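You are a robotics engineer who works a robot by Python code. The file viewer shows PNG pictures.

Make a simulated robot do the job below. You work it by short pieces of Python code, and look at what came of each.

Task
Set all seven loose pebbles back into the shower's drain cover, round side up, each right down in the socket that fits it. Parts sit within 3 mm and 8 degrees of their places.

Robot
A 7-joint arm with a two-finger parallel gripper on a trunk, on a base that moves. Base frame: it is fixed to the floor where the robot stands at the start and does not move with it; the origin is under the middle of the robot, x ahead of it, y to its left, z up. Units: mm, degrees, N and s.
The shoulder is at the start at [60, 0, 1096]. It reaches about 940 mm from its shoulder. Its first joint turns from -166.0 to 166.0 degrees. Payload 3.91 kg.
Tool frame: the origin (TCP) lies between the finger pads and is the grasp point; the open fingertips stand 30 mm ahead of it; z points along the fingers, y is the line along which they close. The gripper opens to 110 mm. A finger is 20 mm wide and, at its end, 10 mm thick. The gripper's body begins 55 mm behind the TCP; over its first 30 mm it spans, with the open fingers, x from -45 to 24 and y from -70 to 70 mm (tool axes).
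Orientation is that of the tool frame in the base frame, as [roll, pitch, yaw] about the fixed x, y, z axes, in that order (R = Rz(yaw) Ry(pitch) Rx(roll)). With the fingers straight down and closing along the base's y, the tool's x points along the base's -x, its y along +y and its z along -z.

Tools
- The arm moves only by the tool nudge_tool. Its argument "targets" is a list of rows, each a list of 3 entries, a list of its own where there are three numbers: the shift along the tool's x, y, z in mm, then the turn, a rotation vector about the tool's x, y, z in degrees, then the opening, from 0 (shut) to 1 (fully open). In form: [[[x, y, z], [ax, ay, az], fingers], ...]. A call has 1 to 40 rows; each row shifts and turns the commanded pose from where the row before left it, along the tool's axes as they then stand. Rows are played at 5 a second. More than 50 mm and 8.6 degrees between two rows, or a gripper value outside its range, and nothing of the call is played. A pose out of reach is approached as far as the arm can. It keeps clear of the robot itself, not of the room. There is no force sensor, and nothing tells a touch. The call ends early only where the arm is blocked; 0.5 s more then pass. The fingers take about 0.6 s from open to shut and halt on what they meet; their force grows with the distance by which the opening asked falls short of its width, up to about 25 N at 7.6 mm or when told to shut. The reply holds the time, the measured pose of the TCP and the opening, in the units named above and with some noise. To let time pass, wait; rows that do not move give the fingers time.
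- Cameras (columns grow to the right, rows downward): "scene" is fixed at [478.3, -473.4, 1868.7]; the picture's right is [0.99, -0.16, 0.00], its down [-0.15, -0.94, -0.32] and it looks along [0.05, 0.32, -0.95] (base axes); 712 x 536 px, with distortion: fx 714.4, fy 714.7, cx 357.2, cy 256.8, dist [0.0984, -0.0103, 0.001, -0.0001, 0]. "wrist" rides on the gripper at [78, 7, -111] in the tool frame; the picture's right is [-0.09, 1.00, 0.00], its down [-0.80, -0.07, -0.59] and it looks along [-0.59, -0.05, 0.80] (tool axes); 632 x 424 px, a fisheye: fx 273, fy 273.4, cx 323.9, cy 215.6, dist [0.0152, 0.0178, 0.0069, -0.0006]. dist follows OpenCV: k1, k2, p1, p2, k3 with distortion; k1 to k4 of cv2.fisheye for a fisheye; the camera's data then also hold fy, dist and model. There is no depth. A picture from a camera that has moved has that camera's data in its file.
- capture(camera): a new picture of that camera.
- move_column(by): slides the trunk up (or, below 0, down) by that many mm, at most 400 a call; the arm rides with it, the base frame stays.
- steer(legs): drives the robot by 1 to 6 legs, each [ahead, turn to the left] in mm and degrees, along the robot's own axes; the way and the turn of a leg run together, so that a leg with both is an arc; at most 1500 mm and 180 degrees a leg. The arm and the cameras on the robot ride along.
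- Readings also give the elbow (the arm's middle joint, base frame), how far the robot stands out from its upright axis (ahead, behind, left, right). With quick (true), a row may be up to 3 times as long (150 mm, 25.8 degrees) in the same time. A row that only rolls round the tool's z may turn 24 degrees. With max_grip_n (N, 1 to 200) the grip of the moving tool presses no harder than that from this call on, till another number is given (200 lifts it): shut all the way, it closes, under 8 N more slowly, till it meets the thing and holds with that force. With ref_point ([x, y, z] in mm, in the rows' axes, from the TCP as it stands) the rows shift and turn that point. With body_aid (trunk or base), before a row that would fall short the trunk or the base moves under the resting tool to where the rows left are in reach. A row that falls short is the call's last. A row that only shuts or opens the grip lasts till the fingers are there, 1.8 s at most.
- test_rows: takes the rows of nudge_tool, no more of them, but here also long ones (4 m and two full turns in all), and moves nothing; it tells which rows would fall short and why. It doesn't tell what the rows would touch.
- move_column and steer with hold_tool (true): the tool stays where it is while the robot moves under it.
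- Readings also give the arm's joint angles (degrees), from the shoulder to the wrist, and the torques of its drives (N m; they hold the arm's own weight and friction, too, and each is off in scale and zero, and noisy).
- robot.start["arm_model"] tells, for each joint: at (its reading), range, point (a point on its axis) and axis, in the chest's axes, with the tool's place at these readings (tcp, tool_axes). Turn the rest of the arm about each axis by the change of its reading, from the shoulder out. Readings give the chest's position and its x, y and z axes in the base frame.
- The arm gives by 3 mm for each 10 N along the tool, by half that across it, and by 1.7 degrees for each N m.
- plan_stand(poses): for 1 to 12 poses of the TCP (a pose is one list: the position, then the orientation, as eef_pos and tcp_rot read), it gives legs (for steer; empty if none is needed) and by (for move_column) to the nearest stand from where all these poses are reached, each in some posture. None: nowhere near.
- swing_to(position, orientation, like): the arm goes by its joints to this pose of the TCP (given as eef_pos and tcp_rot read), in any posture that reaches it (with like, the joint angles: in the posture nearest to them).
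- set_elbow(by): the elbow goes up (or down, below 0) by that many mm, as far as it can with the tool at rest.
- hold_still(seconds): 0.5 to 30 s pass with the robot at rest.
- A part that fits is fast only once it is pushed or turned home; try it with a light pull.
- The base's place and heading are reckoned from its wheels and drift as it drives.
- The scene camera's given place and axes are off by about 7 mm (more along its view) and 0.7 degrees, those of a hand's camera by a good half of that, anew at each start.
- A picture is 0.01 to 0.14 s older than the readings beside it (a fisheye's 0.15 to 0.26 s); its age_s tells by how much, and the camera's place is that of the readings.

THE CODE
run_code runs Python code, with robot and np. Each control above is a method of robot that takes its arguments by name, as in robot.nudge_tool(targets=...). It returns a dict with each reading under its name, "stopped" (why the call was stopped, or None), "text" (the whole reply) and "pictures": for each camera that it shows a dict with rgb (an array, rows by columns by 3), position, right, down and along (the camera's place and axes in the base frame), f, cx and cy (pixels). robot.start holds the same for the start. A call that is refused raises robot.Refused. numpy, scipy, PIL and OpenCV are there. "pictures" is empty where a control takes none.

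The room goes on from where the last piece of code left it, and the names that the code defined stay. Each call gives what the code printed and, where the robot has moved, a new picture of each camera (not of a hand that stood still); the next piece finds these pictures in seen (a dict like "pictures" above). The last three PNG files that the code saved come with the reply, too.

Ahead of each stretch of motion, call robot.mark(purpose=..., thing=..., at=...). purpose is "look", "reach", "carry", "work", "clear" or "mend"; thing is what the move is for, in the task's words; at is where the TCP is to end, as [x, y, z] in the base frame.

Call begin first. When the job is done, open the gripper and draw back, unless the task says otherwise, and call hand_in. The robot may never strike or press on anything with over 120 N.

Request:
begin()

```text
The code runs in /workdir/runs/start0.
clock: 0.0
eef_pos: [184.8, -282.1, 1178.1]
tcp_rot: [-180.0, -0.1, 179.9]
width: 109.9
joint angles: [24.0, -13.2, -35.5, 121.7, -8.1, 69.2, -55.9]
joint torques: [-0.41, -3.88, 1.4, -7.79, 0.02, 0.04, 0.04]
elbow: [1.7, 0.2, 1476.7]
trunk travel left (down, up): [-541.0, 69.0]
robot x, y, heading: [-3.1, 2.2, -0.0]
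stands out: [250.0, 250.0, 258.0, 352.0]
chest position: [-0.2, 0.7, 1095.9]
chest axes: [[1.0, 0.0, 0.0], [0.0, 1.0, 0.0], [0.0, 0.0, 1.0]]
at 0 s; pictures: scene, wrist
```

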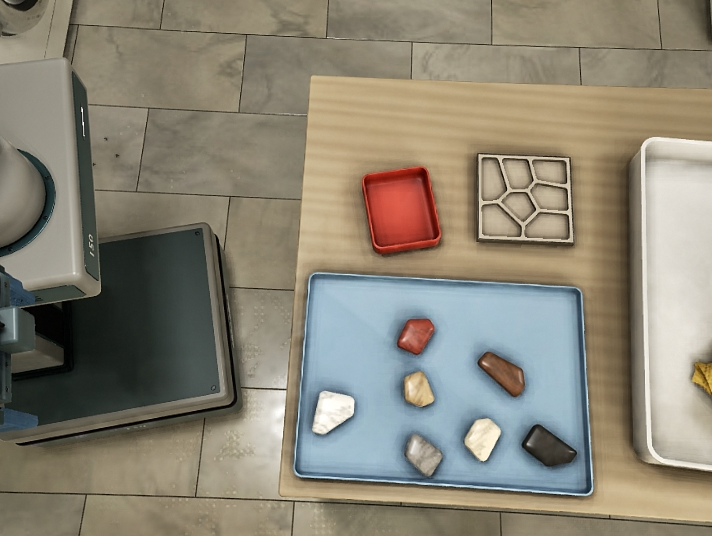

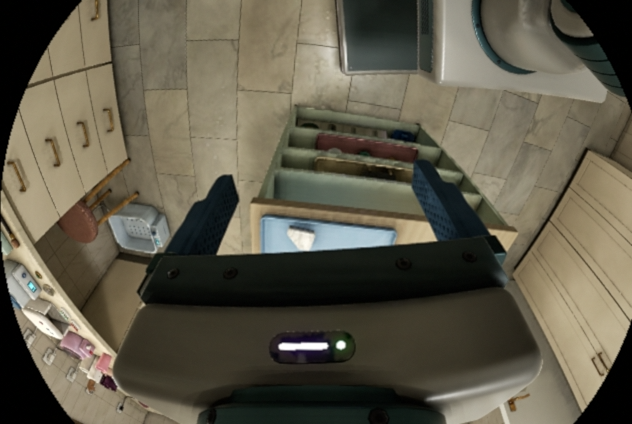

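```python
import cv2, json
from PIL import Image
s=robot.start
for k,v in s.items():
    if k!='pictures': print(k, v)
for k,p in s['pictures'].items():
    print(k,{a:(b if a!='rgb' else b.shape) for a,b in p.items()})
im=s['pictures']['scene']['rgb']
Image.fromarray(im).save('s0.png')
Image.fromarray(cv2.resize(im[140:260,460:590],None,fx=8,fy=8,interpolation=cv2.INTER_CUBIC)).save('a.png')
Image.fromarray(cv2.resize(im[300:500,295:600],None,fx=4.5,fy=4.5,interpolation=cv2.INTER_CUBIC)).save('b.png')
```

```text
stopped None
text clock: 0.0
eef_pos: [184.8, -282.1, 1178.1]
tcp_rot: [-180.0, -0.1, 179.9]
width: 109.9
joint angles: [24.0, -13.2, -35.5, 121.7, -8.1, 69.2, -55.9]
joint torques: [-0.41, -3.88, 1.4, -7.79, 0.02, 0.04, 0.04]
elbow: [1.7, 0.2, 1476.7]
trunk travel left (down, up): [-541.0, 69.0]
robot x, y, heading: [-3.1, 2.2, -0.0]
stands out: [250.0, 250.0, 258.0, 352.0]
chest position: [-0.2, 0.7, 1095.9]
chest axes: [[1.0, 0.0, 0.0], [0.0, 1.0, 0.0], [0.0, 0.0, 1.0]]
clock 0.0
eef_pos [184.8, -282.1, 1178.1]
tcp_rot [-180.0, -0.1, 179.9]
width 109.9
joint angles [24.0, -13.2, -35.5, 121.7, -8.1, 69.2, -55.9]
joint torques [-0.41, -3.88, 1.4, -7.79, 0.02, 0.04, 0.04]
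elbow [1.7, 0.2, 1476.7]
trunk travel left (down, up) [-541.0, 69.0]
robot x, y, heading [-3.1, 2.2, -0.0]
stands out [250.0, 250.0, 258.0, 352.0]
chest position [-0.2, 0.7, 1095.9]
chest axes [[1.0, 0.0, 0.0], [0.0, 1.0, 0.0], [0.0, 0.0, 1.0]]
arm_model {'at': [24.02, -13.16, -35.52, 121.73, -8.13, 69.24, -55.93], 'range': [[-164.0, 164.0], [-84.0, 118.0], [-147.0, 147.0], [2.0, 147.0], [-164.0, 164.0], [-115.0, 115.0], [-172.0, 172.0]], 'point': [[60.0, 0.0, -159.9], [60.0, 0.0, 0.1], [36.3, 10.6, 111.1], [-0.6, 2.9, 377.1], [61.1, -97.8, 372.4], [185.8, -282.1, 288.0], [185.8, -282.1, 218.0]], 'axis': [[0.0, 0.0, -1.0], [0.4071, 0.9134, 0.0], [-0.2079, 0.0927, 0.9738], [0.8481, 0.513, 0.1322], [0.5238, -0.7745, -0.3546], [0.8284, 0.5602, 0.0], [0.0, 0.0001, -1.0]], 'slides': [False, False, False, False, False, False, False], 'tcp': [185.8, -282.1, 83.0], 'tool_axes': [[-1.0, 0.0001, 0.0], [0.0001, 1.0, 0.0001], [0.0, 0.0001, -1.0]]}
scene {'position': array([ 478.3, -473.4, 1868.7]), 'right': array([ 0.9878, -0.156 ,  0.    ]), 'down': array([-0.1478, -0.9362, -0.319 ]), 'along': array([ 0.0497,  0.3151, -0.9478]), 'f': 714.4, 'cx': 357.2, 'cy': 256.8, 'fy': 714.7, 'dist': array([ 0.0984, -0.0103,  0.001 , -0.0001,  0.    ]), 'model': 'radial', 'age_s': 0.047, 'rgb': (536, 712, 3)}
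wrist {'position': array([ 107.9, -275.9, 1288.3]), 'right': array([ 0.088 ,  0.9961, -0.001 ]), 'down': array([ 0.8009, -0.0702,  0.5947]), 'along': array([ 0.5923, -0.0531, -0.804 ]), 'f': 273.0, 'cx': 323.9, 'cy': 215.6, 'fy': 273.4, 'dist': array([ 0.0152,  0.0178,  0.0069, -0.0006]), 'model': 'fisheye', 'age_s': 0.196, 'rgb': (424, 632, 3)}
at 0 s; pictures: s0.png, a.png, b.png
```

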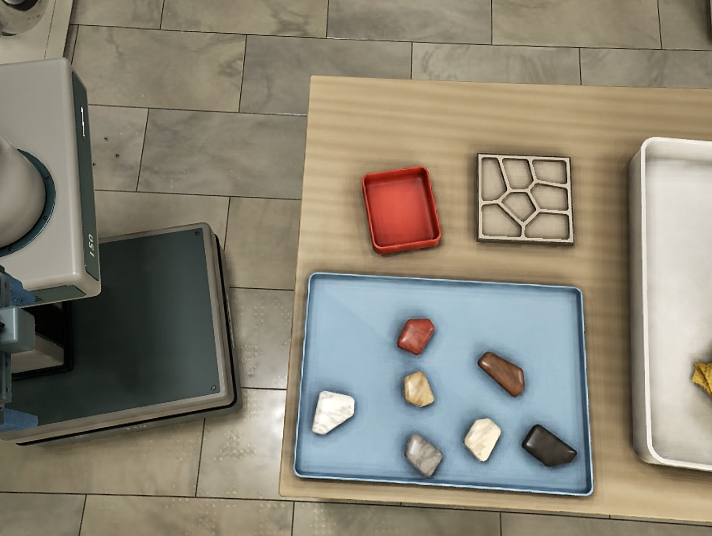

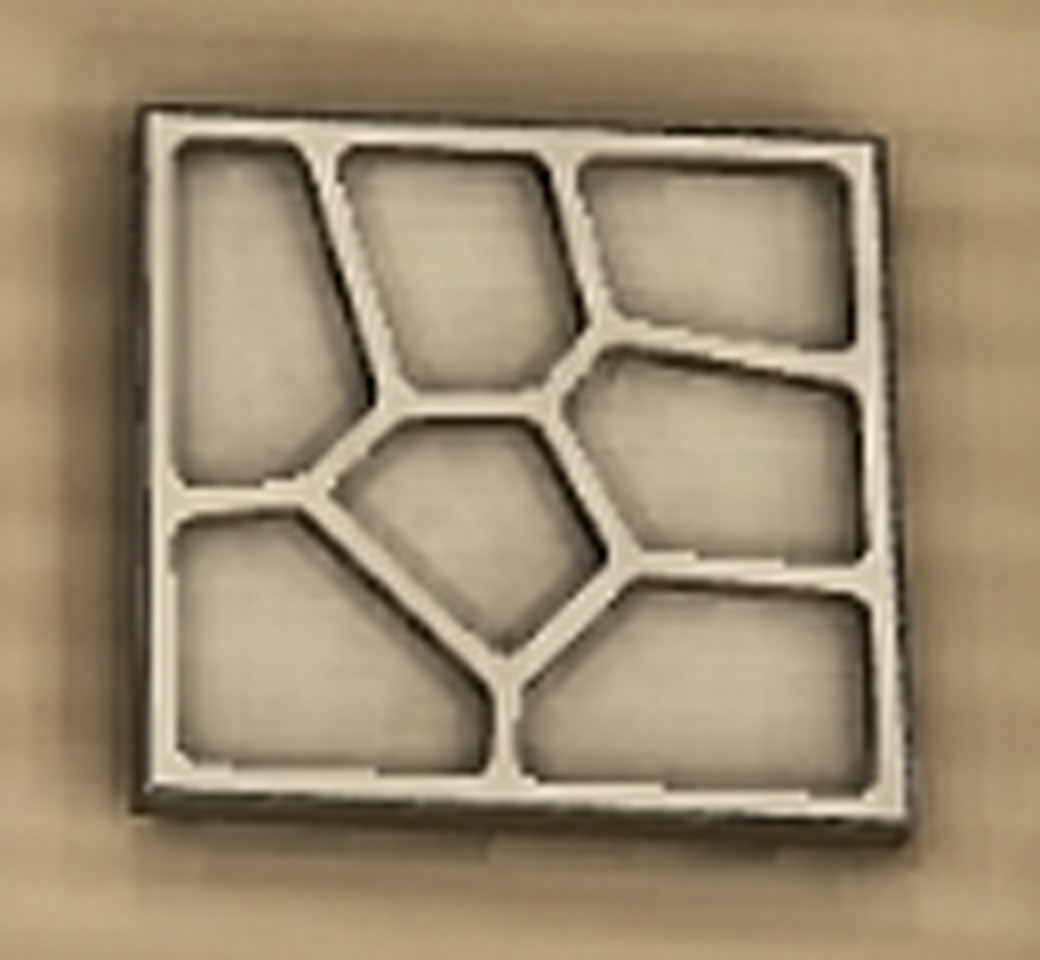

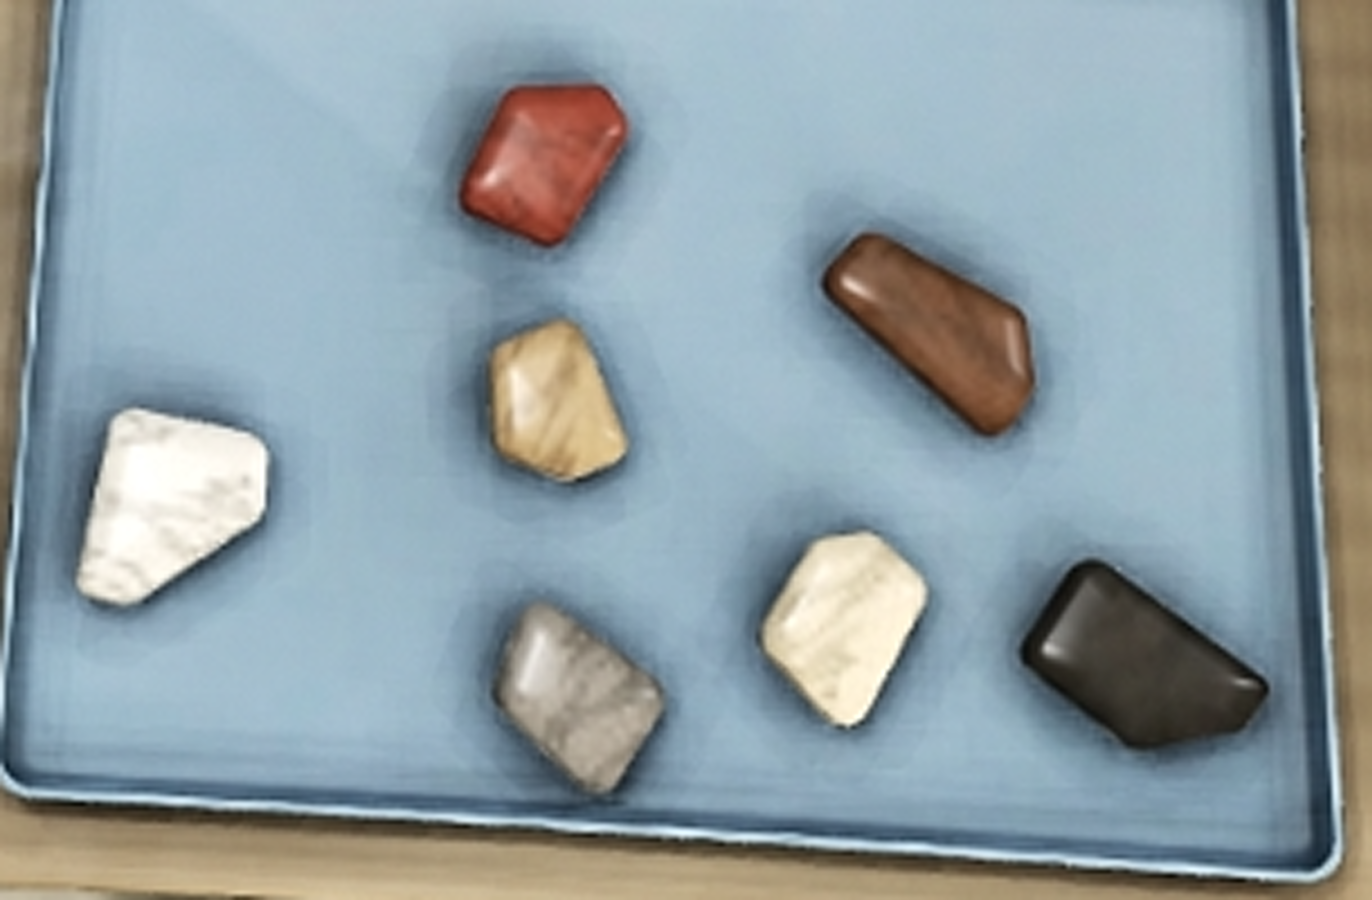

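```python
from scipy.spatial.transform import Rotation as Rot
from scipy.optimize import least_squares
def camR(p): 
    R=np.stack([p['right'],p['down'],p['along']],1).astype(float)
    u,_,vt=np.linalg.svd(R); return u@vt
def Kof(p): return np.array([[p['f'],0,p['cx']],[0,p['fy'],p['cy']],[0,0,1.]])
def rays_cam(p,uv):
    uv=np.asarray(uv,float).reshape(-1,1,2)
    if p['model']=='fisheye': n=cv2.fisheye.undistortPoints(uv,Kof(p),np.array(p['dist'],float))
    else: n=cv2.undistortPointsIter(uv,Kof(p),np.array(p['dist'],float),None,None,(3,50,1e-9)) if hasattr(cv2,'undistortPointsIter') else cv2.undistortPoints(uv,Kof(p),np.array(p['dist'],float))
    n=n.reshape(-1,2); d=np.c_[n,np.ones(len(n))]; return d/np.linalg.norm(d,axis=1)[:,None]
def rays(p,uv): return rays_cam(p,uv)@camR(p).T
def onz(p,uv,z):
    d=rays(p,uv); o=np.array(p['position'],float); t=(z-o[2])/d[:,2]; return o+d*t[:,None]
def proj(p,X):
    X=np.asarray(X,float).reshape(-1,3); c=(X-p['position'])@camR(p)
    if p['model']=='fisheye':
        r=np.hypot(c[:,0],c[:,1]); th=np.arctan2(r,c[:,2]); k=p['dist']
        td=th*(1+k[0]*th**2+k[1]*th**4+k[2]*th**6+k[3]*th**8); s=td/np.maximum(r,1e-9)
        return np.c_[p['f']*s*c[:,0]+p['cx'],p['fy']*s*c[:,1]+p['cy']]
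    x=c[:,0]/c[:,2]; y=c[:,1]/c[:,2]; k1,k2,p1,p2,k3=p['dist']; r2=x*x+y*y
    f=1+k1*r2+k2*r2**2+k3*r2**3
    return np.c_[p['f']*(x*f+2*p1*x*y+p2*(r2+2*x*x))+p['cx'],p['fy']*(y*f+p1*(r2+2*y*y)+2*p2*x*y)+p['cy']]
def tri(obs):
    A=np.zeros((3,3)); b=np.zeros(3)
    for p,uv in obs:
        d=rays(p,uv)[0]; M=np.eye(3)-np.outer(d,d); A+=M; b+=M@p['position']
    X=np.linalg.solve(A,b); return X,[ (proj(p,X)[0]-uv).round(1) for p,uv in obs]
def avg(cam,n=8):
    rs=[robot.capture(camera=cam) for i in range(n)]
    ps=[r['pictures'][cam] for r in rs]
    p=dict(ps[0]); p['rgb']=np.mean([q['rgb'].astype(np.float32) for q in ps],0)
    for k in ['position','right','down','along']: p[k]=np.mean([q[k] for q in ps],0)
    if 'eef_pos' in rs[0]:
        p['tcp']=np.mean([r['eef_pos'] for r in rs],0)
        p['R']=Rot.from_euler('xyz',[r['tcp_rot'] for r in rs],degrees=True).mean().as_matrix()
        p['width']=np.mean([r['width'] for r in rs])
    return p
def save(name,a): Image.fromarray(np.clip(a,0,255).astype(np.uint8)).save(name)
def crop(p,x0,y0,x1,y1,k): return cv2.resize(p['rgb'][y0:y1,x0:x1].astype(np.float32),None,fx=k,fy=k,interpolation=cv2.INTER_CUBIC)
r=robot.capture(camera='scene'); print(r['text'], r.keys())
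S0=avg('scene',10); W0=avg('wrist',8)
print(W0['position'],W0.get('tcp'))
save('a.png',crop(W0,235,185,435,265,6))
save('b.png',crop(S0,270,60,610,520,2.5))
```

```text
taken dict_keys(['stopped', 'text', 'taken', 'pictures'])
[ 107.9 -275.9 1288.3] None
at 0 s; pictures: a.png, b.png
```

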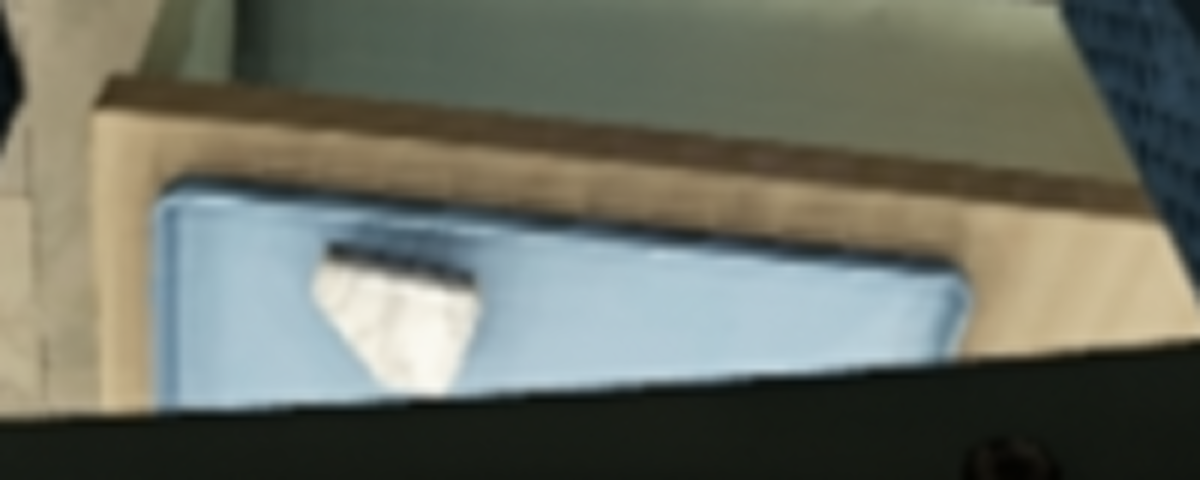

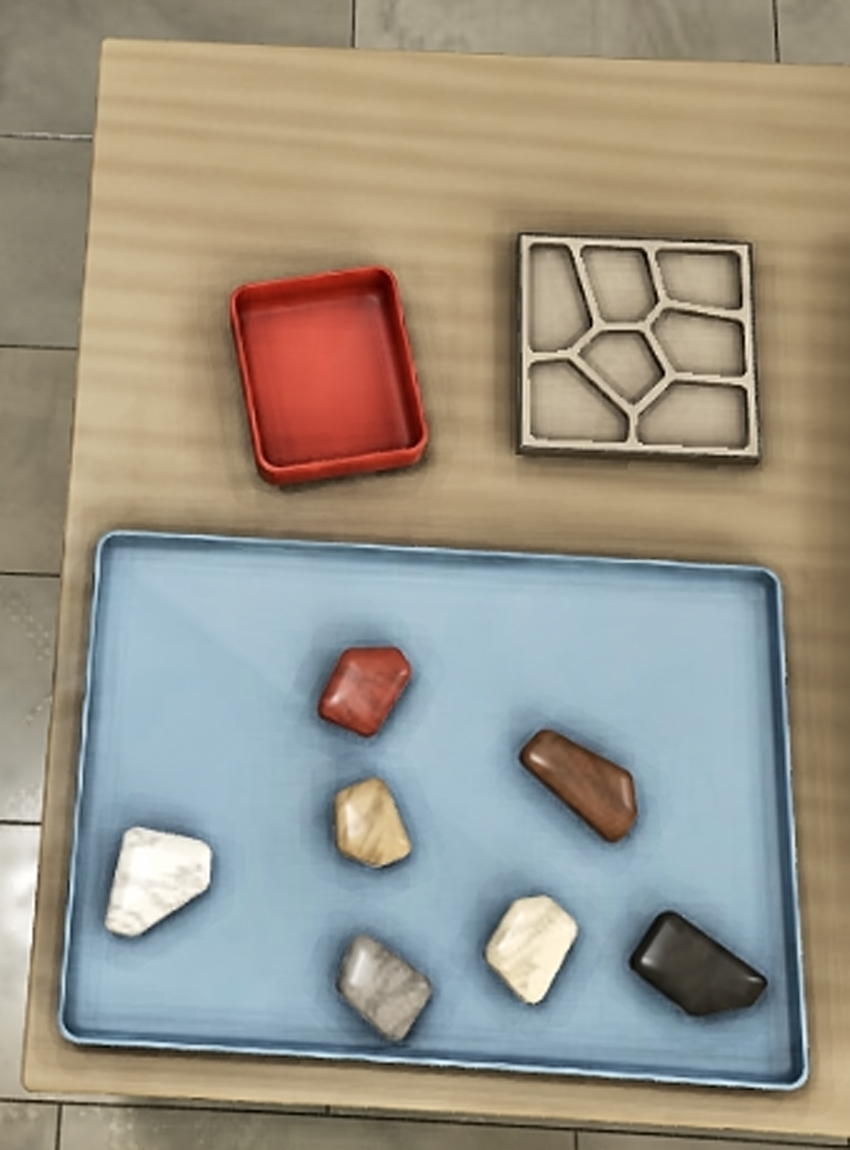

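```python
def c2(x,y,x0,y0,k): return np.array([x0+(x+.5)/k-.5,y0+(y+.5)/k-.5])
print(tri([(W0,c2(95,110,235,185,6)),(S0,c2(21,1089,270,60,2.5))]))
print(tri([(W0,np.array([517,232.])),(S0,c2(104,39,270,60,2.5))]))
print(tri([(W0,c2(167,200,235,185,6)),(S0,c2(66,1038,270,60,2.5))]))
print(tri([(W0,c2(960,283,235,185,6)),(S0,c2(103,538,270,60,2.5))]))
print(tri([(W0,c2(475,292,235,185,6)),(S0,c2(127,829,270,60,2.5))]))
def ortho(p,x0,x1,y0,y1,z,k):
    # picture: columns +x, rows -y
    xs=x0+(np.arange(int((x1-x0)*k))+.5)/k; ys=y1-(np.arange(int((y1-y0)*k))+.5)/k
    X,Y=np.meshgrid(xs,ys); uv=proj(p,np.c_[X.ravel(),Y.ravel(),np.full(X.size,z)]).astype(np.float32)
    return cv2.remap(p['rgb'].astype(np.float32),uv[:,0].reshape(X.shape),uv[:,1].reshape(X.shape),cv2.INTER_CUBIC)
save('a.png',crop(W0,400,150,560,290,6))
```

```text
(array([ 378.12568646, -446.7168233 ,  860.71033414]), [array([-2.2, -0.8]), array([ 1.4, -3.5])])
(array([508.5620032 , 165.42892131, 867.44927021]), [array([3.3, 0. ]), array([2.4, 4.8])])
(array([ 405.59772468, -425.87844857,  874.8664583 ]), [array([-2.3, -0.7]), array([ 1.2, -3.6])])
(array([ 459.6298554 , -164.48619933,  882.10826056]), [array([1.1, 0.2]), array([0.1, 1.5])])
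(array([ 450.54886468, -327.44986814,  878.56495279]), [array([-0.4, -0.1]), array([ 0.1, -0.7])])
at 0 s; pictures: a.png
```

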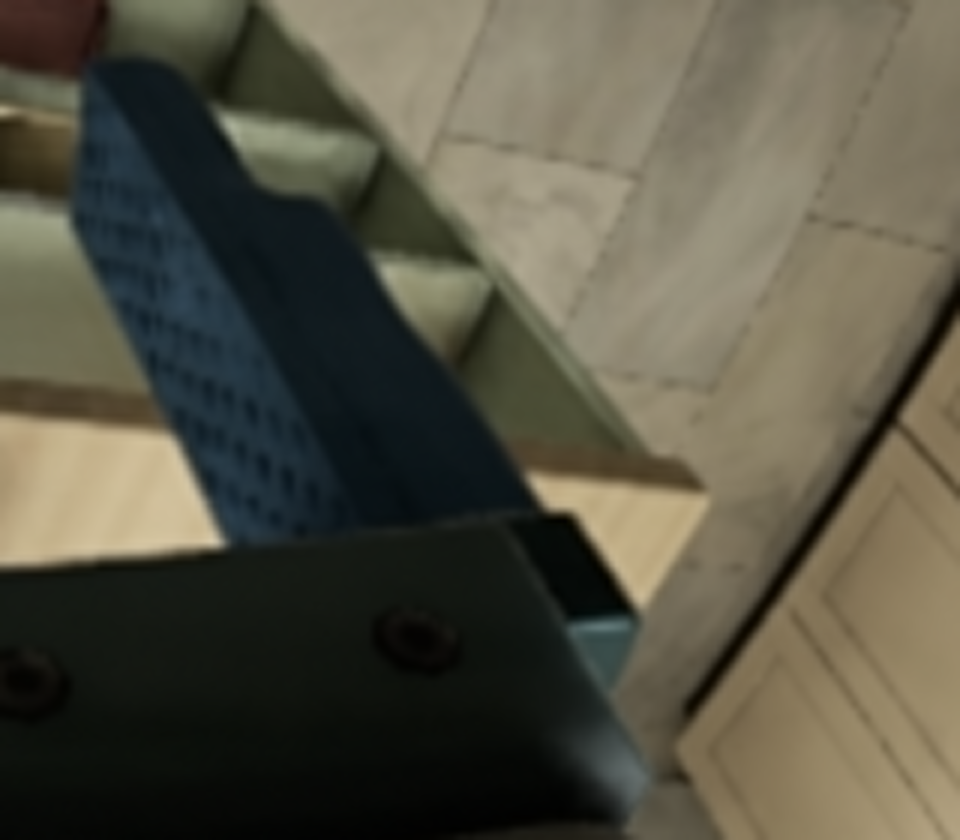

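```python
save('a.png',ortho(S0,380,900,-520,40,872,2))
save('b.png',ortho(S0,690,870,-190,-10,872,6))
```

```text
at 0 s; pictures: a.png, b.png
```

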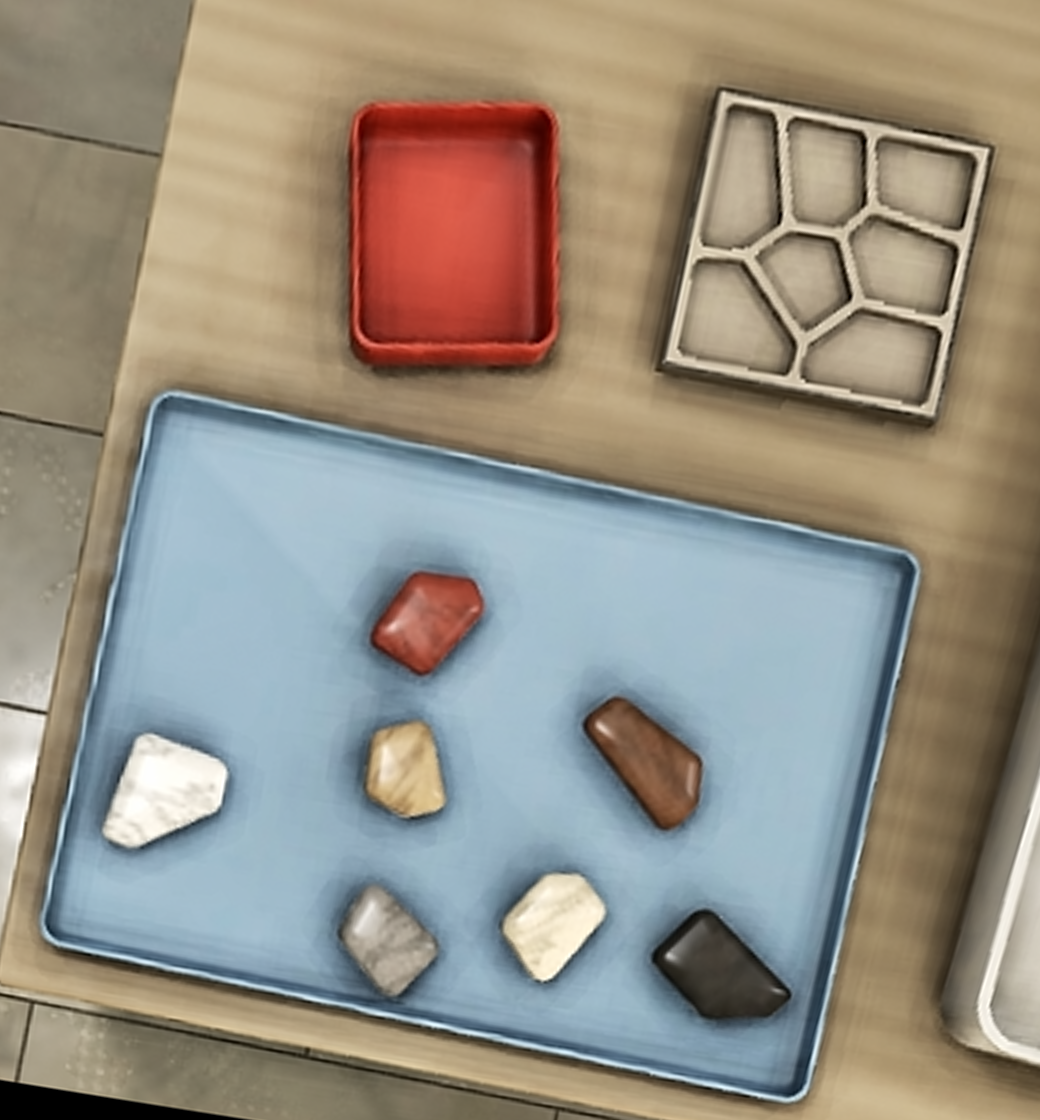

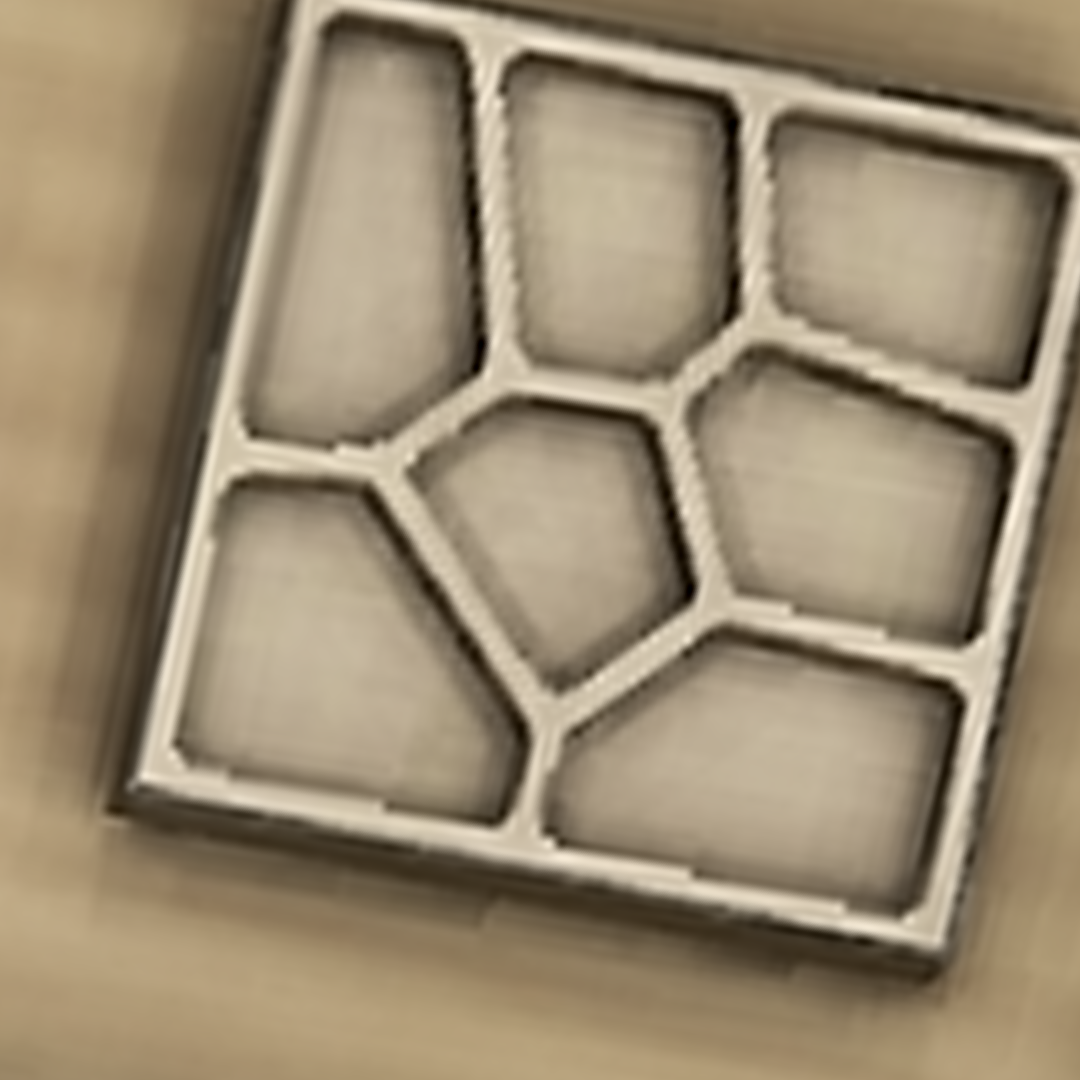

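```python
sockpx={'A':[(322,8),(465,38),(487,368),(383,443),(237,435)],
'B':[(503,47),(738,97),(740,315),(665,385),(522,375)],
'C':[(770,105),(1078,165),(1030,400),(772,305)],
'D':[(755,340),(1017,435),(980,652),(735,598),(685,402)],
'E':[(505,398),(655,413),(697,595),(548,697),(405,470)],
'F':[(222,475),(372,480),(532,730),(510,830),(168,760)],
'G':[(720,622),(968,685),(922,922),(540,842),(560,735)]}
sock0={k:np.array([(690+x/6,-10-y/6) for x,y in v])[::-1] for k,v in sockpx.items()}  # CCW
peb0={'red':(428,622),'tan':(405,770),'white':(165,790),'grey':(388,940),'cream':(553,925),'brown':(645,763),'black':(718,965)}
peb0={k:np.array([380+x/2,40-y/2]) for k,(x,y) in peb0.items()}
def cen(P):
    x,y=P.T; x1,y1=np.roll(x,-1),np.roll(y,-1); c=x*y1-x1*y; A=c.sum()/2
    return np.array([((x+x1)*c).sum(),((y+y1)*c).sum()])/(6*A),A
def R2(a): a=np.radians(a); return np.array([[np.cos(a),-np.sin(a)],[np.sin(a),np.cos(a)]])
def edges(P):
    e=np.roll(P,-1,0)-P; n=np.c_[e[:,1],-e[:,0]]; n/=np.linalg.norm(n,axis=1)[:,None]; return n,(n*P).sum(1)
def inset(P,d):
    n,h=edges(P); h=h-d; return np.array([np.linalg.solve(np.array([n[i-1],n[i]]),np.array([h[i-1],h[i]])) for i in range(len(P))])
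def sdist(P,Q,r=0):
    if r>0: P=inset(P,r)
    n,h=edges(P); ins=(Q@n.T-h).max(1)
    a=P; e=np.roll(P,-1,0)-P; t=np.clip(((Q[:,None]-a)*e).sum(2)/(e*e).sum(1),0,1)
    d=np.linalg.norm(Q[:,None]-a-t[...,None]*e,axis=2).min(1)
    return np.where(ins<0,ins,d)-r
tiles=[]; cont0={}
for k,c in peb0.items():
    o=ortho(S0,c[0]-45,c[0]+45,c[1]-45,c[1]+45,872,4)
    b=(o[...,2]-o[...,0])/(o.sum(2)/3+25)
    m=(b<(0.12 if k!='black' else 0.1)).astype(np.uint8)
    n,l=cv2.connectedComponents(m); m=(l==l[180,180]).astype(np.uint8)
    cs=max(cv2.findContours(m,cv2.RETR_EXTERNAL,cv2.CHAIN_APPROX_NONE)[0],key=len)[:,0]
    cont0[k]=np.c_[c[0]-45+(cs[:,0]+.5)/4,c[1]+45-(cs[:,1]+.5)/4]
    o=o.copy(); o[cs[:,1],cs[:,0]]=(0,255,0); tiles.append(o)
tiles.append(tiles[0]*0)
save('a.png',np.vstack([np.hstack(tiles[:4]),np.hstack(tiles[4:])]))
match={}
for k,Q in cont0.items():
    res=[]; qc=cen(Q)[0]; Q=Q[::4]
    for sname,P in sock0.items():
        for mir in (1,-1):
            Pm=P-cen(P)[0]
            if mir<0: Pm=(Pm*[1,-1])[::-1]
            cs=[np.std(sdist(Pm,(Q-qc)@R2(a).T,4)) for a in range(0,360,4)]
            a0=4*np.argmin(cs)
            f=least_squares(lambda x: sdist(Pm,(Q-qc-x[:2])@R2(x[2]).T,4)-x[3],[0,0,a0,0])
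            res.append((np.sqrt(np.mean(f.fun**2)).round(2),sname,mir,((f.x[2]+180)%360-180).round(1),f.x[3].round(2),(qc+f.x[:2]).round(1)))
    res.sort(key=lambda t:t[0]); match[k]=res[0]
    print(k,[tuple(map(str,r)) for r in res[:3]])
for k,P in sock0.items(): print(k,cen(P))
```

```text
red [('0.6', 'D', '1', '110.5', '1.05', '[ 593.7 -269.9]'), ('1.47', 'C', '1', '112.1', '2.31', '[ 593.4 -270.5]'), ('1.68', 'B', '-1', '-144.2', '1.65', '[ 593.6 -269.9]')]
tan [('0.52', 'E', '1', '-159.3', '1.07', '[ 582.4 -345.2]'), ('1.44', 'E', '-1', '134.4', '1.12', '[ 582.3 -345.5]'), ('1.52', 'D', '-1', '-81.0', '-1.66', '[ 582.3 -344.7]')]
white [('0.45', 'F', '1', '99.5', '-0.0', '[ 461.4 -355.7]'), ('2.51', 'F', '-1', '27.0', '0.16', '[ 462.4 -355.3]'), ('2.64', 'C', '1', '-74.1', '3.95', '[ 460.9 -356.8]')]
grey [('0.76', 'C', '1', '33.0', '-0.08', '[ 573.4 -430.5]'), ('1.2', 'D', '1', '31.3', '-1.27', '[ 573. -430.]'), ('1.47', 'B', '1', '137.5', '-0.62', '[ 574.1 -430.6]')]
cream [('0.68', 'B', '1', '-136.1', '0.34', '[ 656.3 -421.8]'), ('1.51', 'B', '-1', '-141.0', '0.45', '[ 656.8 -421.2]'), ('1.56', 'C', '-1', '152.0', '1.1', '[ 656.2 -421. ]')]
brown [('0.61', 'A', '1', '-48.0', '0.77', '[ 703.9 -340.6]'), ('2.54', 'A', '-1', '143.8', '0.99', '[ 704.8 -341.1]'), ('2.91', 'G', '-1', '46.6', '-0.07', '[ 704.2 -340.7]')]
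black [('0.56', 'G', '1', '-146.2', '-1.16', '[ 739.5 -445.8]'), ('2.07', 'D', '-1', '-114.5', '1.56', '[ 739.3 -446.1]'), ('2.29', 'C', '-1', '-116.3', '2.79', '[ 738.8 -445.6]')]
A (array([752.05990784, -50.40268932]), np.float64(2213.4305555555584))
B (array([793.33600511, -46.57658535]), np.float64(1868.5277777777737))
C (array([842.9893073 , -50.37889354]), np.float64(1759.3055555555584))
D (array([831.95875477, -92.81812652]), np.float64(1964.9861111111095))
E (array([783.75334833, -97.90441128]), np.float64(1508.3750000000036))
F (array([ 746.88086872, -119.93421555]), np.float64(2424.4444444444307))
G (array([ 817.8953254 , -138.59889215]), np.float64(2430.1944444444307))
at 0 s; pictures: a.png
```

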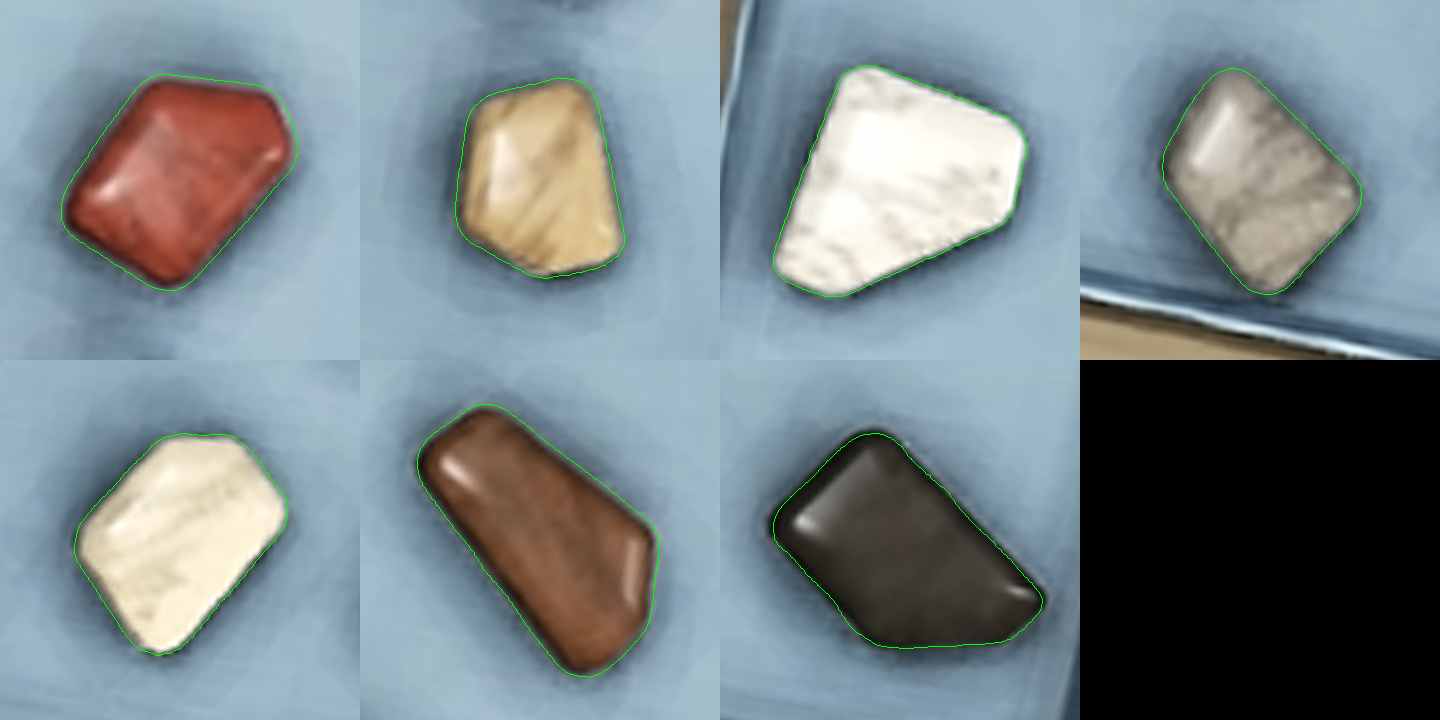

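```python
pair={k:v[1] for k,v in match.items()}; turn0={k:float(v[3]) for k,v in match.items()}; pc0={k:v[5] for k,v in match.items()}
poses=[[*pc0[k],895,180,0,180] for k in ['black','white','tan','brown','grey']]+[[*cen(sock0[s])[0],900,180,0,180] for s in 'ACFG']+[[843,-50,980,180,0,180],[740,-446,980,180,0,180]]
poses=[[float(a) for a in p] for p in poses]
r=robot.plan_stand(poses=poses); print(r['text'])
# floor footprint of the shelf under the table
save('a.png',crop(W0,230,30,540,250,4))
print(onz(W0,[[297,106],[412,121]],0))
```

```text
legs: [[0.0, -45.0], [212.1, 0.0], [0.0, 30.0]]
by: 0.0
[[ 405.21404729 -431.02831918    0.        ]
 [ 515.48117109  124.83461385    0.        ]]
at 0 s; pictures: scene, wrist, a.png
```

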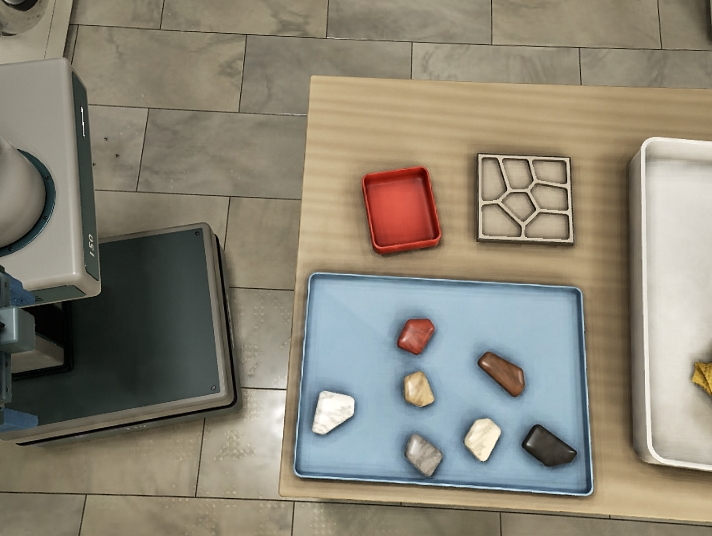

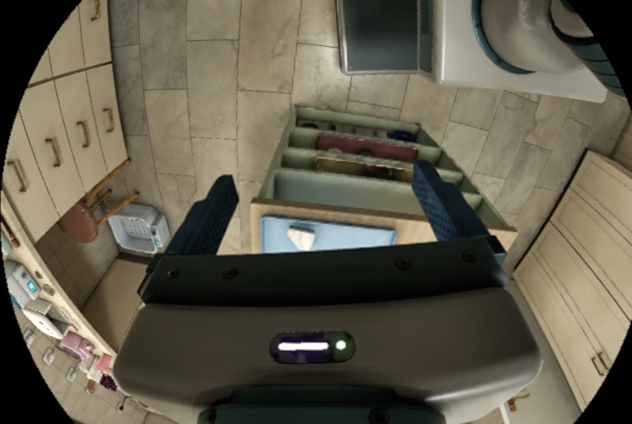

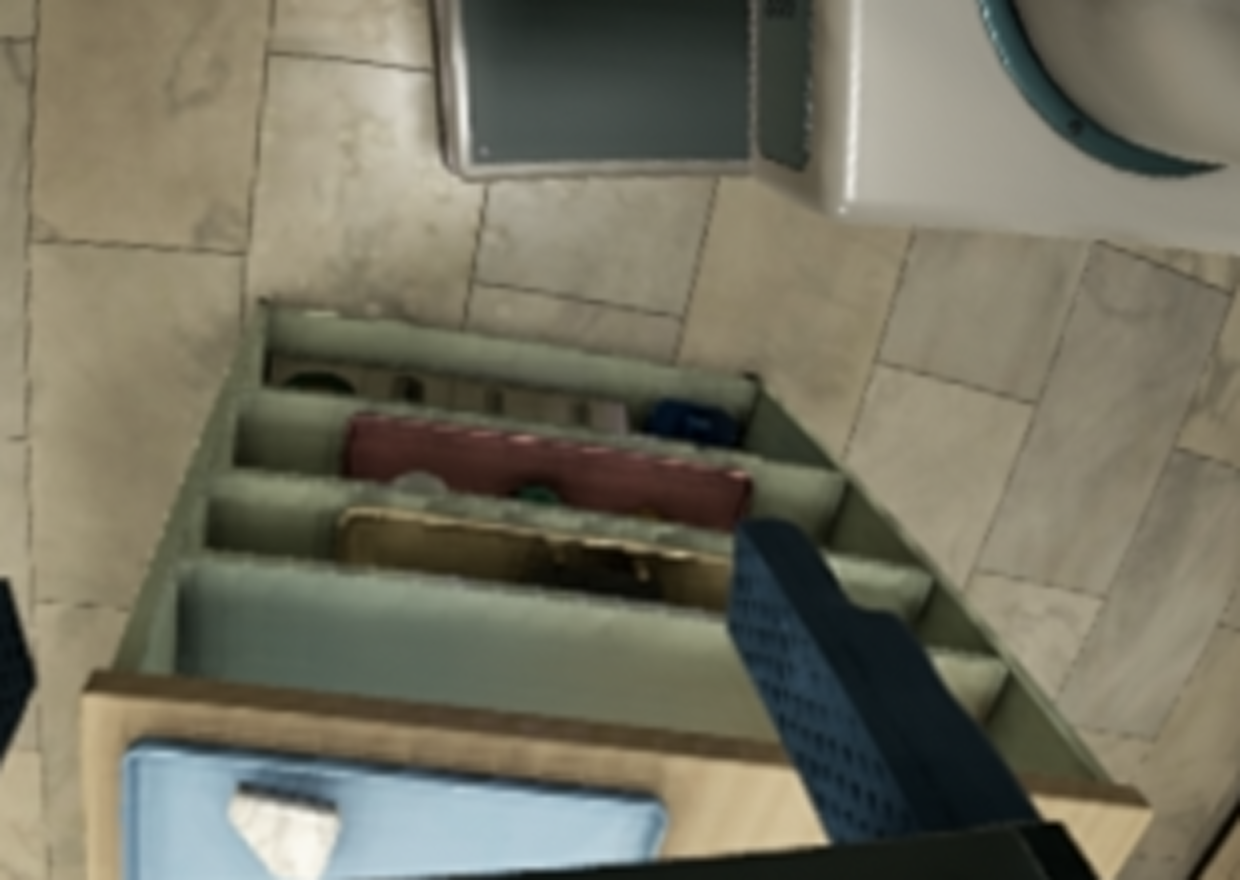

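```python
def Rof(r): return Rot.from_euler('xyz',r['tcp_rot'],degrees=True).as_matrix()
robot.mark(purpose='reach',thing='pebbles and drain cover',at=[292,-334,1178])
last=robot.steer(legs=[[170,-12]]); print(last['text'])
```

```text
clock: 2.0
eef_pos: [287.6, -332.6, 1178.9]
tcp_rot: [180.0, -0.1, 167.9]
width: 109.9
joint angles: [24.0, -13.2, -35.6, 121.8, -8.1, 69.2, -56.0]
joint torques: [-0.51, -3.6, 1.33, -8.05, 0.03, 0.04, 0.01]
elbow: [165.0, -14.0, 1473.9]
trunk travel left (down, up): [-541.0, 69.0]
robot x, y, heading: [164.9, -16.1, -11.8]
stands out: [258.0, 258.0, 258.0, 352.0]
chest position: [164.7, -17.7, 1094.7]
chest axes: [[0.9777, -0.2099, -0.0002], [0.2099, 0.9777, 0.0], [0.0002, -0.0001, 1.0]]
at 2 s; pictures: scene, wrist
```

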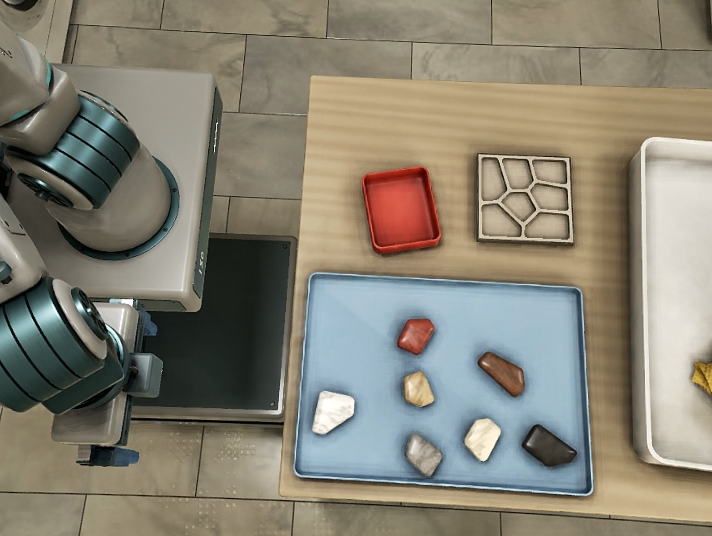

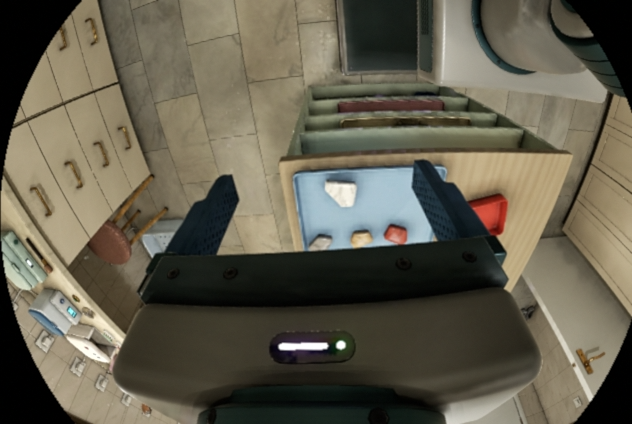

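```python
from scipy.interpolate import PchipInterpolator
def Rpsi(psi): return Rot.from_euler('xyz',[180,0,180+psi],degrees=True).as_matrix()
cmd={'p':np.array(last['eef_pos'],float),'R':Rof(last),'psi':-12.1,'g':1.0}
def make_rows(wps,vmax=42,wmax=8.2,ease=True):
    # wps: (pos, psi, opening mm); smooth curve through them
    P=[np.r_[cmd['p'],cmd['psi'],cmd['g']]]+[np.r_[np.array(p,float),psi,g/110.] for p,psi,g in wps]
    P=np.array(P); d=np.diff(P,axis=0)
    seg=np.maximum.reduce([np.linalg.norm(d[:,:3],axis=1)/vmax,np.abs(d[:,3])/wmax,np.full(len(d),1e-3)])
    t=np.r_[0,np.cumsum(seg)]; f=PchipInterpolator(t,P,axis=0)
    tt=np.linspace(0,t[-1],600); Q=f(tt); dq=np.diff(Q,axis=0)
    s=np.r_[0,np.cumsum(np.maximum.reduce([np.linalg.norm(dq[:,:3],axis=1)/vmax,np.abs(dq[:,3])/wmax,np.full(len(dq),1e-7)]))]
    n=max(1,int(np.ceil(s[-1]+(1.1 if ease and s[-1]>0.6 else 0)))); w=np.ones(n)
    if ease and n>=3: w[0]=.55; w[-1]=.4
    ss=np.r_[0,np.cumsum(w)]/w.sum()*s[-1]; Q=f(np.interp(ss,s,tt)); Q[-1]=P[-1]
    rows=[]; p=cmd['p'].copy(); R=cmd['R'].copy()
    for q in Q[1:]:
        Rn=Rpsi(q[3]); rows.append([[float(a) for a in R.T@(q[:3]-p)],[float(a) for a in Rot.from_matrix(R.T@Rn).as_rotvec(degrees=True)],float(np.clip(q[4],0,1))]); p=q[:3]; R=Rn
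    return rows,{'p':p.copy(),'R':R,'psi':float(Q[-1][3]),'g':float(Q[-1][4])}
def go(wps,vmax=42,wmax=8.2,ease=True,test=True,**kw):
    global last,cmd
    rows,c=make_rows(wps,vmax,wmax,ease)
    if test:
        t=robot.test_rows(targets=rows)
        if test=='only': print(len(rows),t['text']); return t
    last=robot.nudge_tool(targets=rows,**kw); cmd=c; report(len(rows)); return last
def report(n=0):
    dR=Rot.from_matrix(Rof(last)@cmd['R'].T).as_rotvec(degrees=True)
    print('rows',n,'t',last['clock'],'pos',last['eef_pos'],'err',(np.array(last['eef_pos'])-cmd['p']).round(1),'rot err',dR.round(2),'w',last['width'],'stopped',last['stopped'],'\n  q',last['joint angles'],'tq',last['joint torques'])
views=[]
def shot(name,n=6):
    p=avg('wrist',n); p['name']=name; p['tcp']=np.array(last['eef_pos'],float); p['R']=Rof(last); p['width']=last['width']; p['cmd']=dict(cmd); p['q']=last['joint angles']
    views.append(p); return p
W1=shot('afterdrive')
wp=[([520,-345,1040],8,70)]
go(wp,test='only')
go([([582,-345,900],14.3,62),([582,-345,960],14,62),([784,-98,960],-145,62),([784,-98,900],-145,62)],test='only') if False else None
```

```text
8 every row is in reach
at 2 s; pictures: scene, wrist
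```

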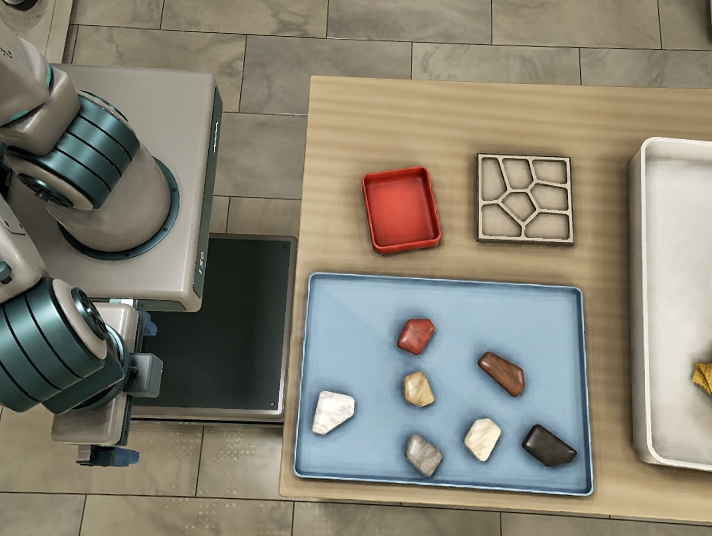

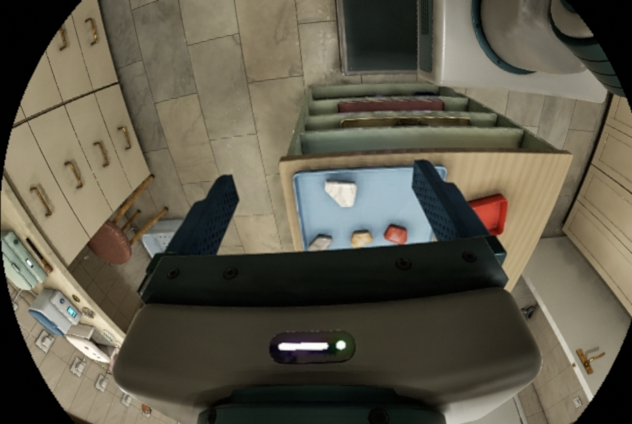

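```python
robot.mark(purpose='reach',thing='tan pebble',at=[582,-345,897])
go([([535,-343,1010],9,70)],test=False)
V=shot('tan_in1')
save('a.png',crop(V,100,0,560,270,3))
print(V['position'],V['tcp'])
```

```text
rows 9 t 4.5 pos [533.6, -342.6, 1009.6] err [-1.4  0.4 -0.4] rot err [ 0.2   0.03 -0.2 ] w 69.5 stopped None 
  q [14.5, 21.9, -22.3, 115.0, 11.5, 45.2, -64.4] tq [-0.71, -15.85, -1.55, -6.34, -0.04, 0.08, 0.04]
[ 455.  -347.  1119.3] [ 533.6 -342.6 1009.6]
at 5 s; pictures: scene, wrist, a.png
```

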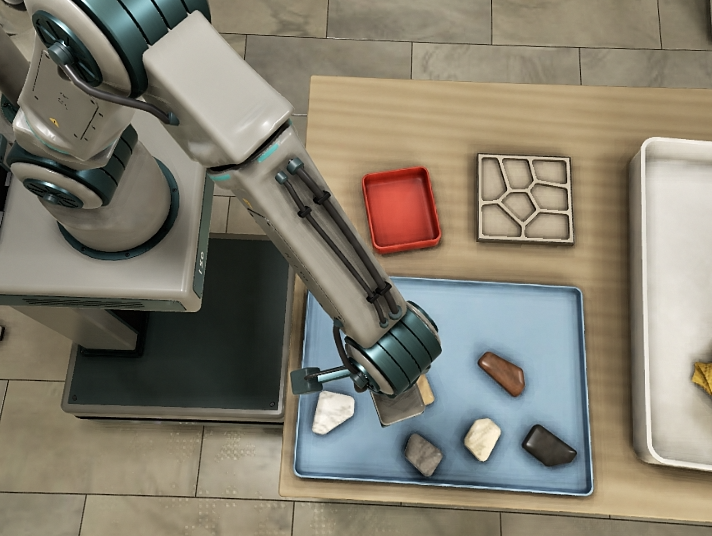

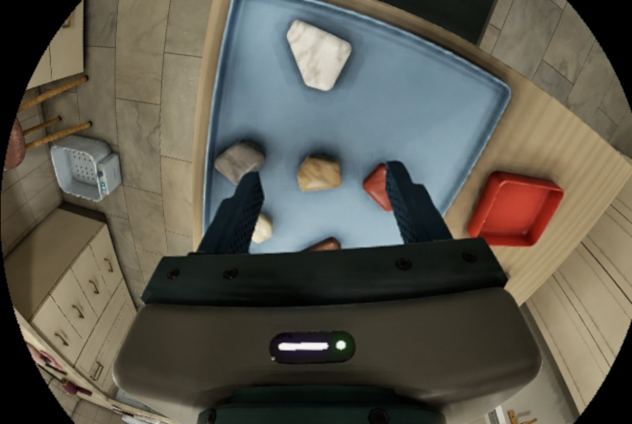

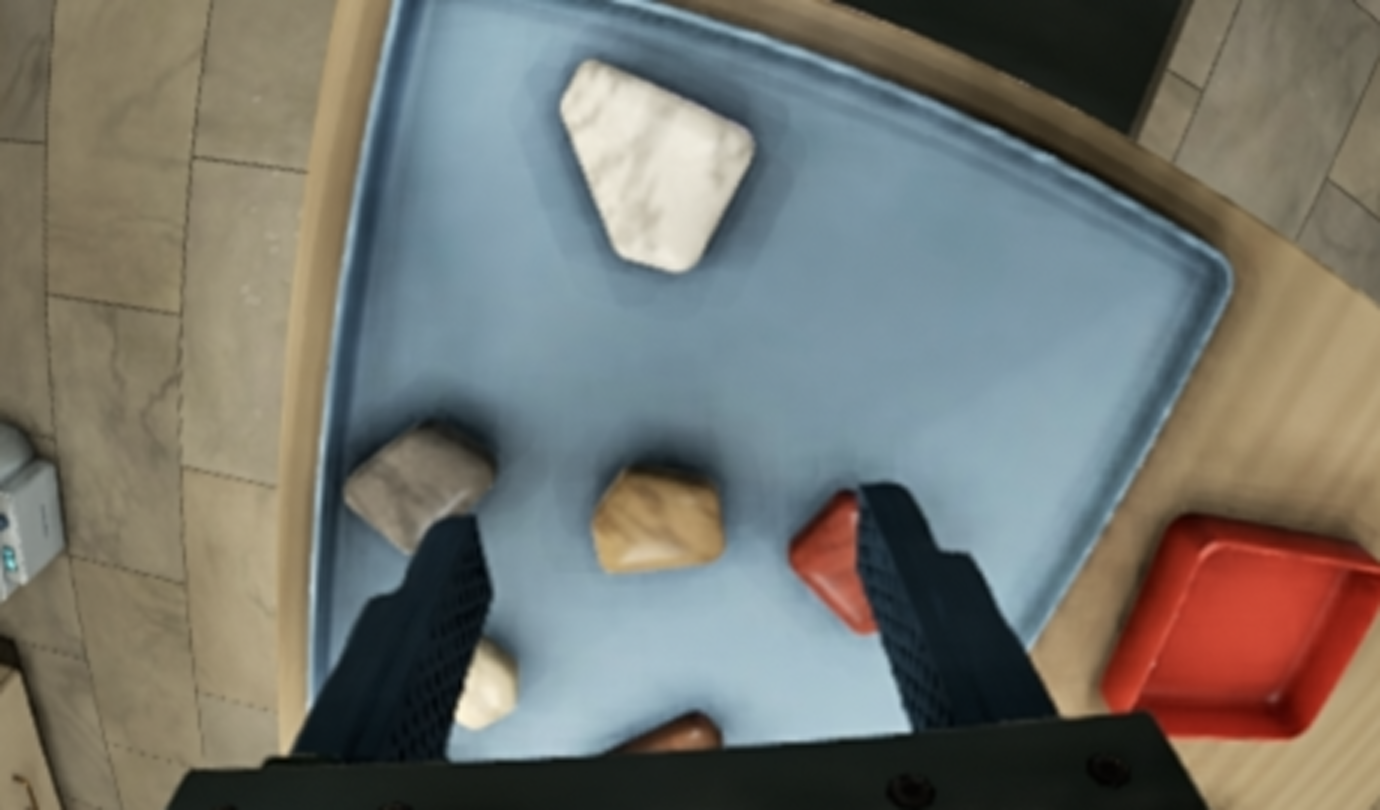

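```python
a=ortho(V,400,700,-490,-190,872,2.3); b=ortho(S0,400,700,-490,-190,872,2.3)
save('a.png',np.hstack([a,b]))
print(tri([(V,c2(658,520,100,0,3)),(S0,proj(S0,[*pc0['tan'],872])[0])]))
print(tri([(V,c2(752,143,100,0,3)),(S0,c2(127,829,270,60,2.5))]))
print(tri([(V,c2(1226,265,100,0,3)),(S0,c2(103,538,270,60,2.5))]))
```

```text
(array([ 582.5858336 , -344.27306888,  873.13014362]), [array([-1. , -0.4]), array([ 0.1, -0.8])])
(array([ 454.93709953, -331.43675141,  920.4999187 ]), [array([-3.9, -5.3]), array([ 2.3, -2.7])])
(array([ 463.81230565, -159.02352635,  869.47537774]), [array([ 1.8, -3.8]), array([3. , 0.1])])
at 5 s; pictures: a.png
```

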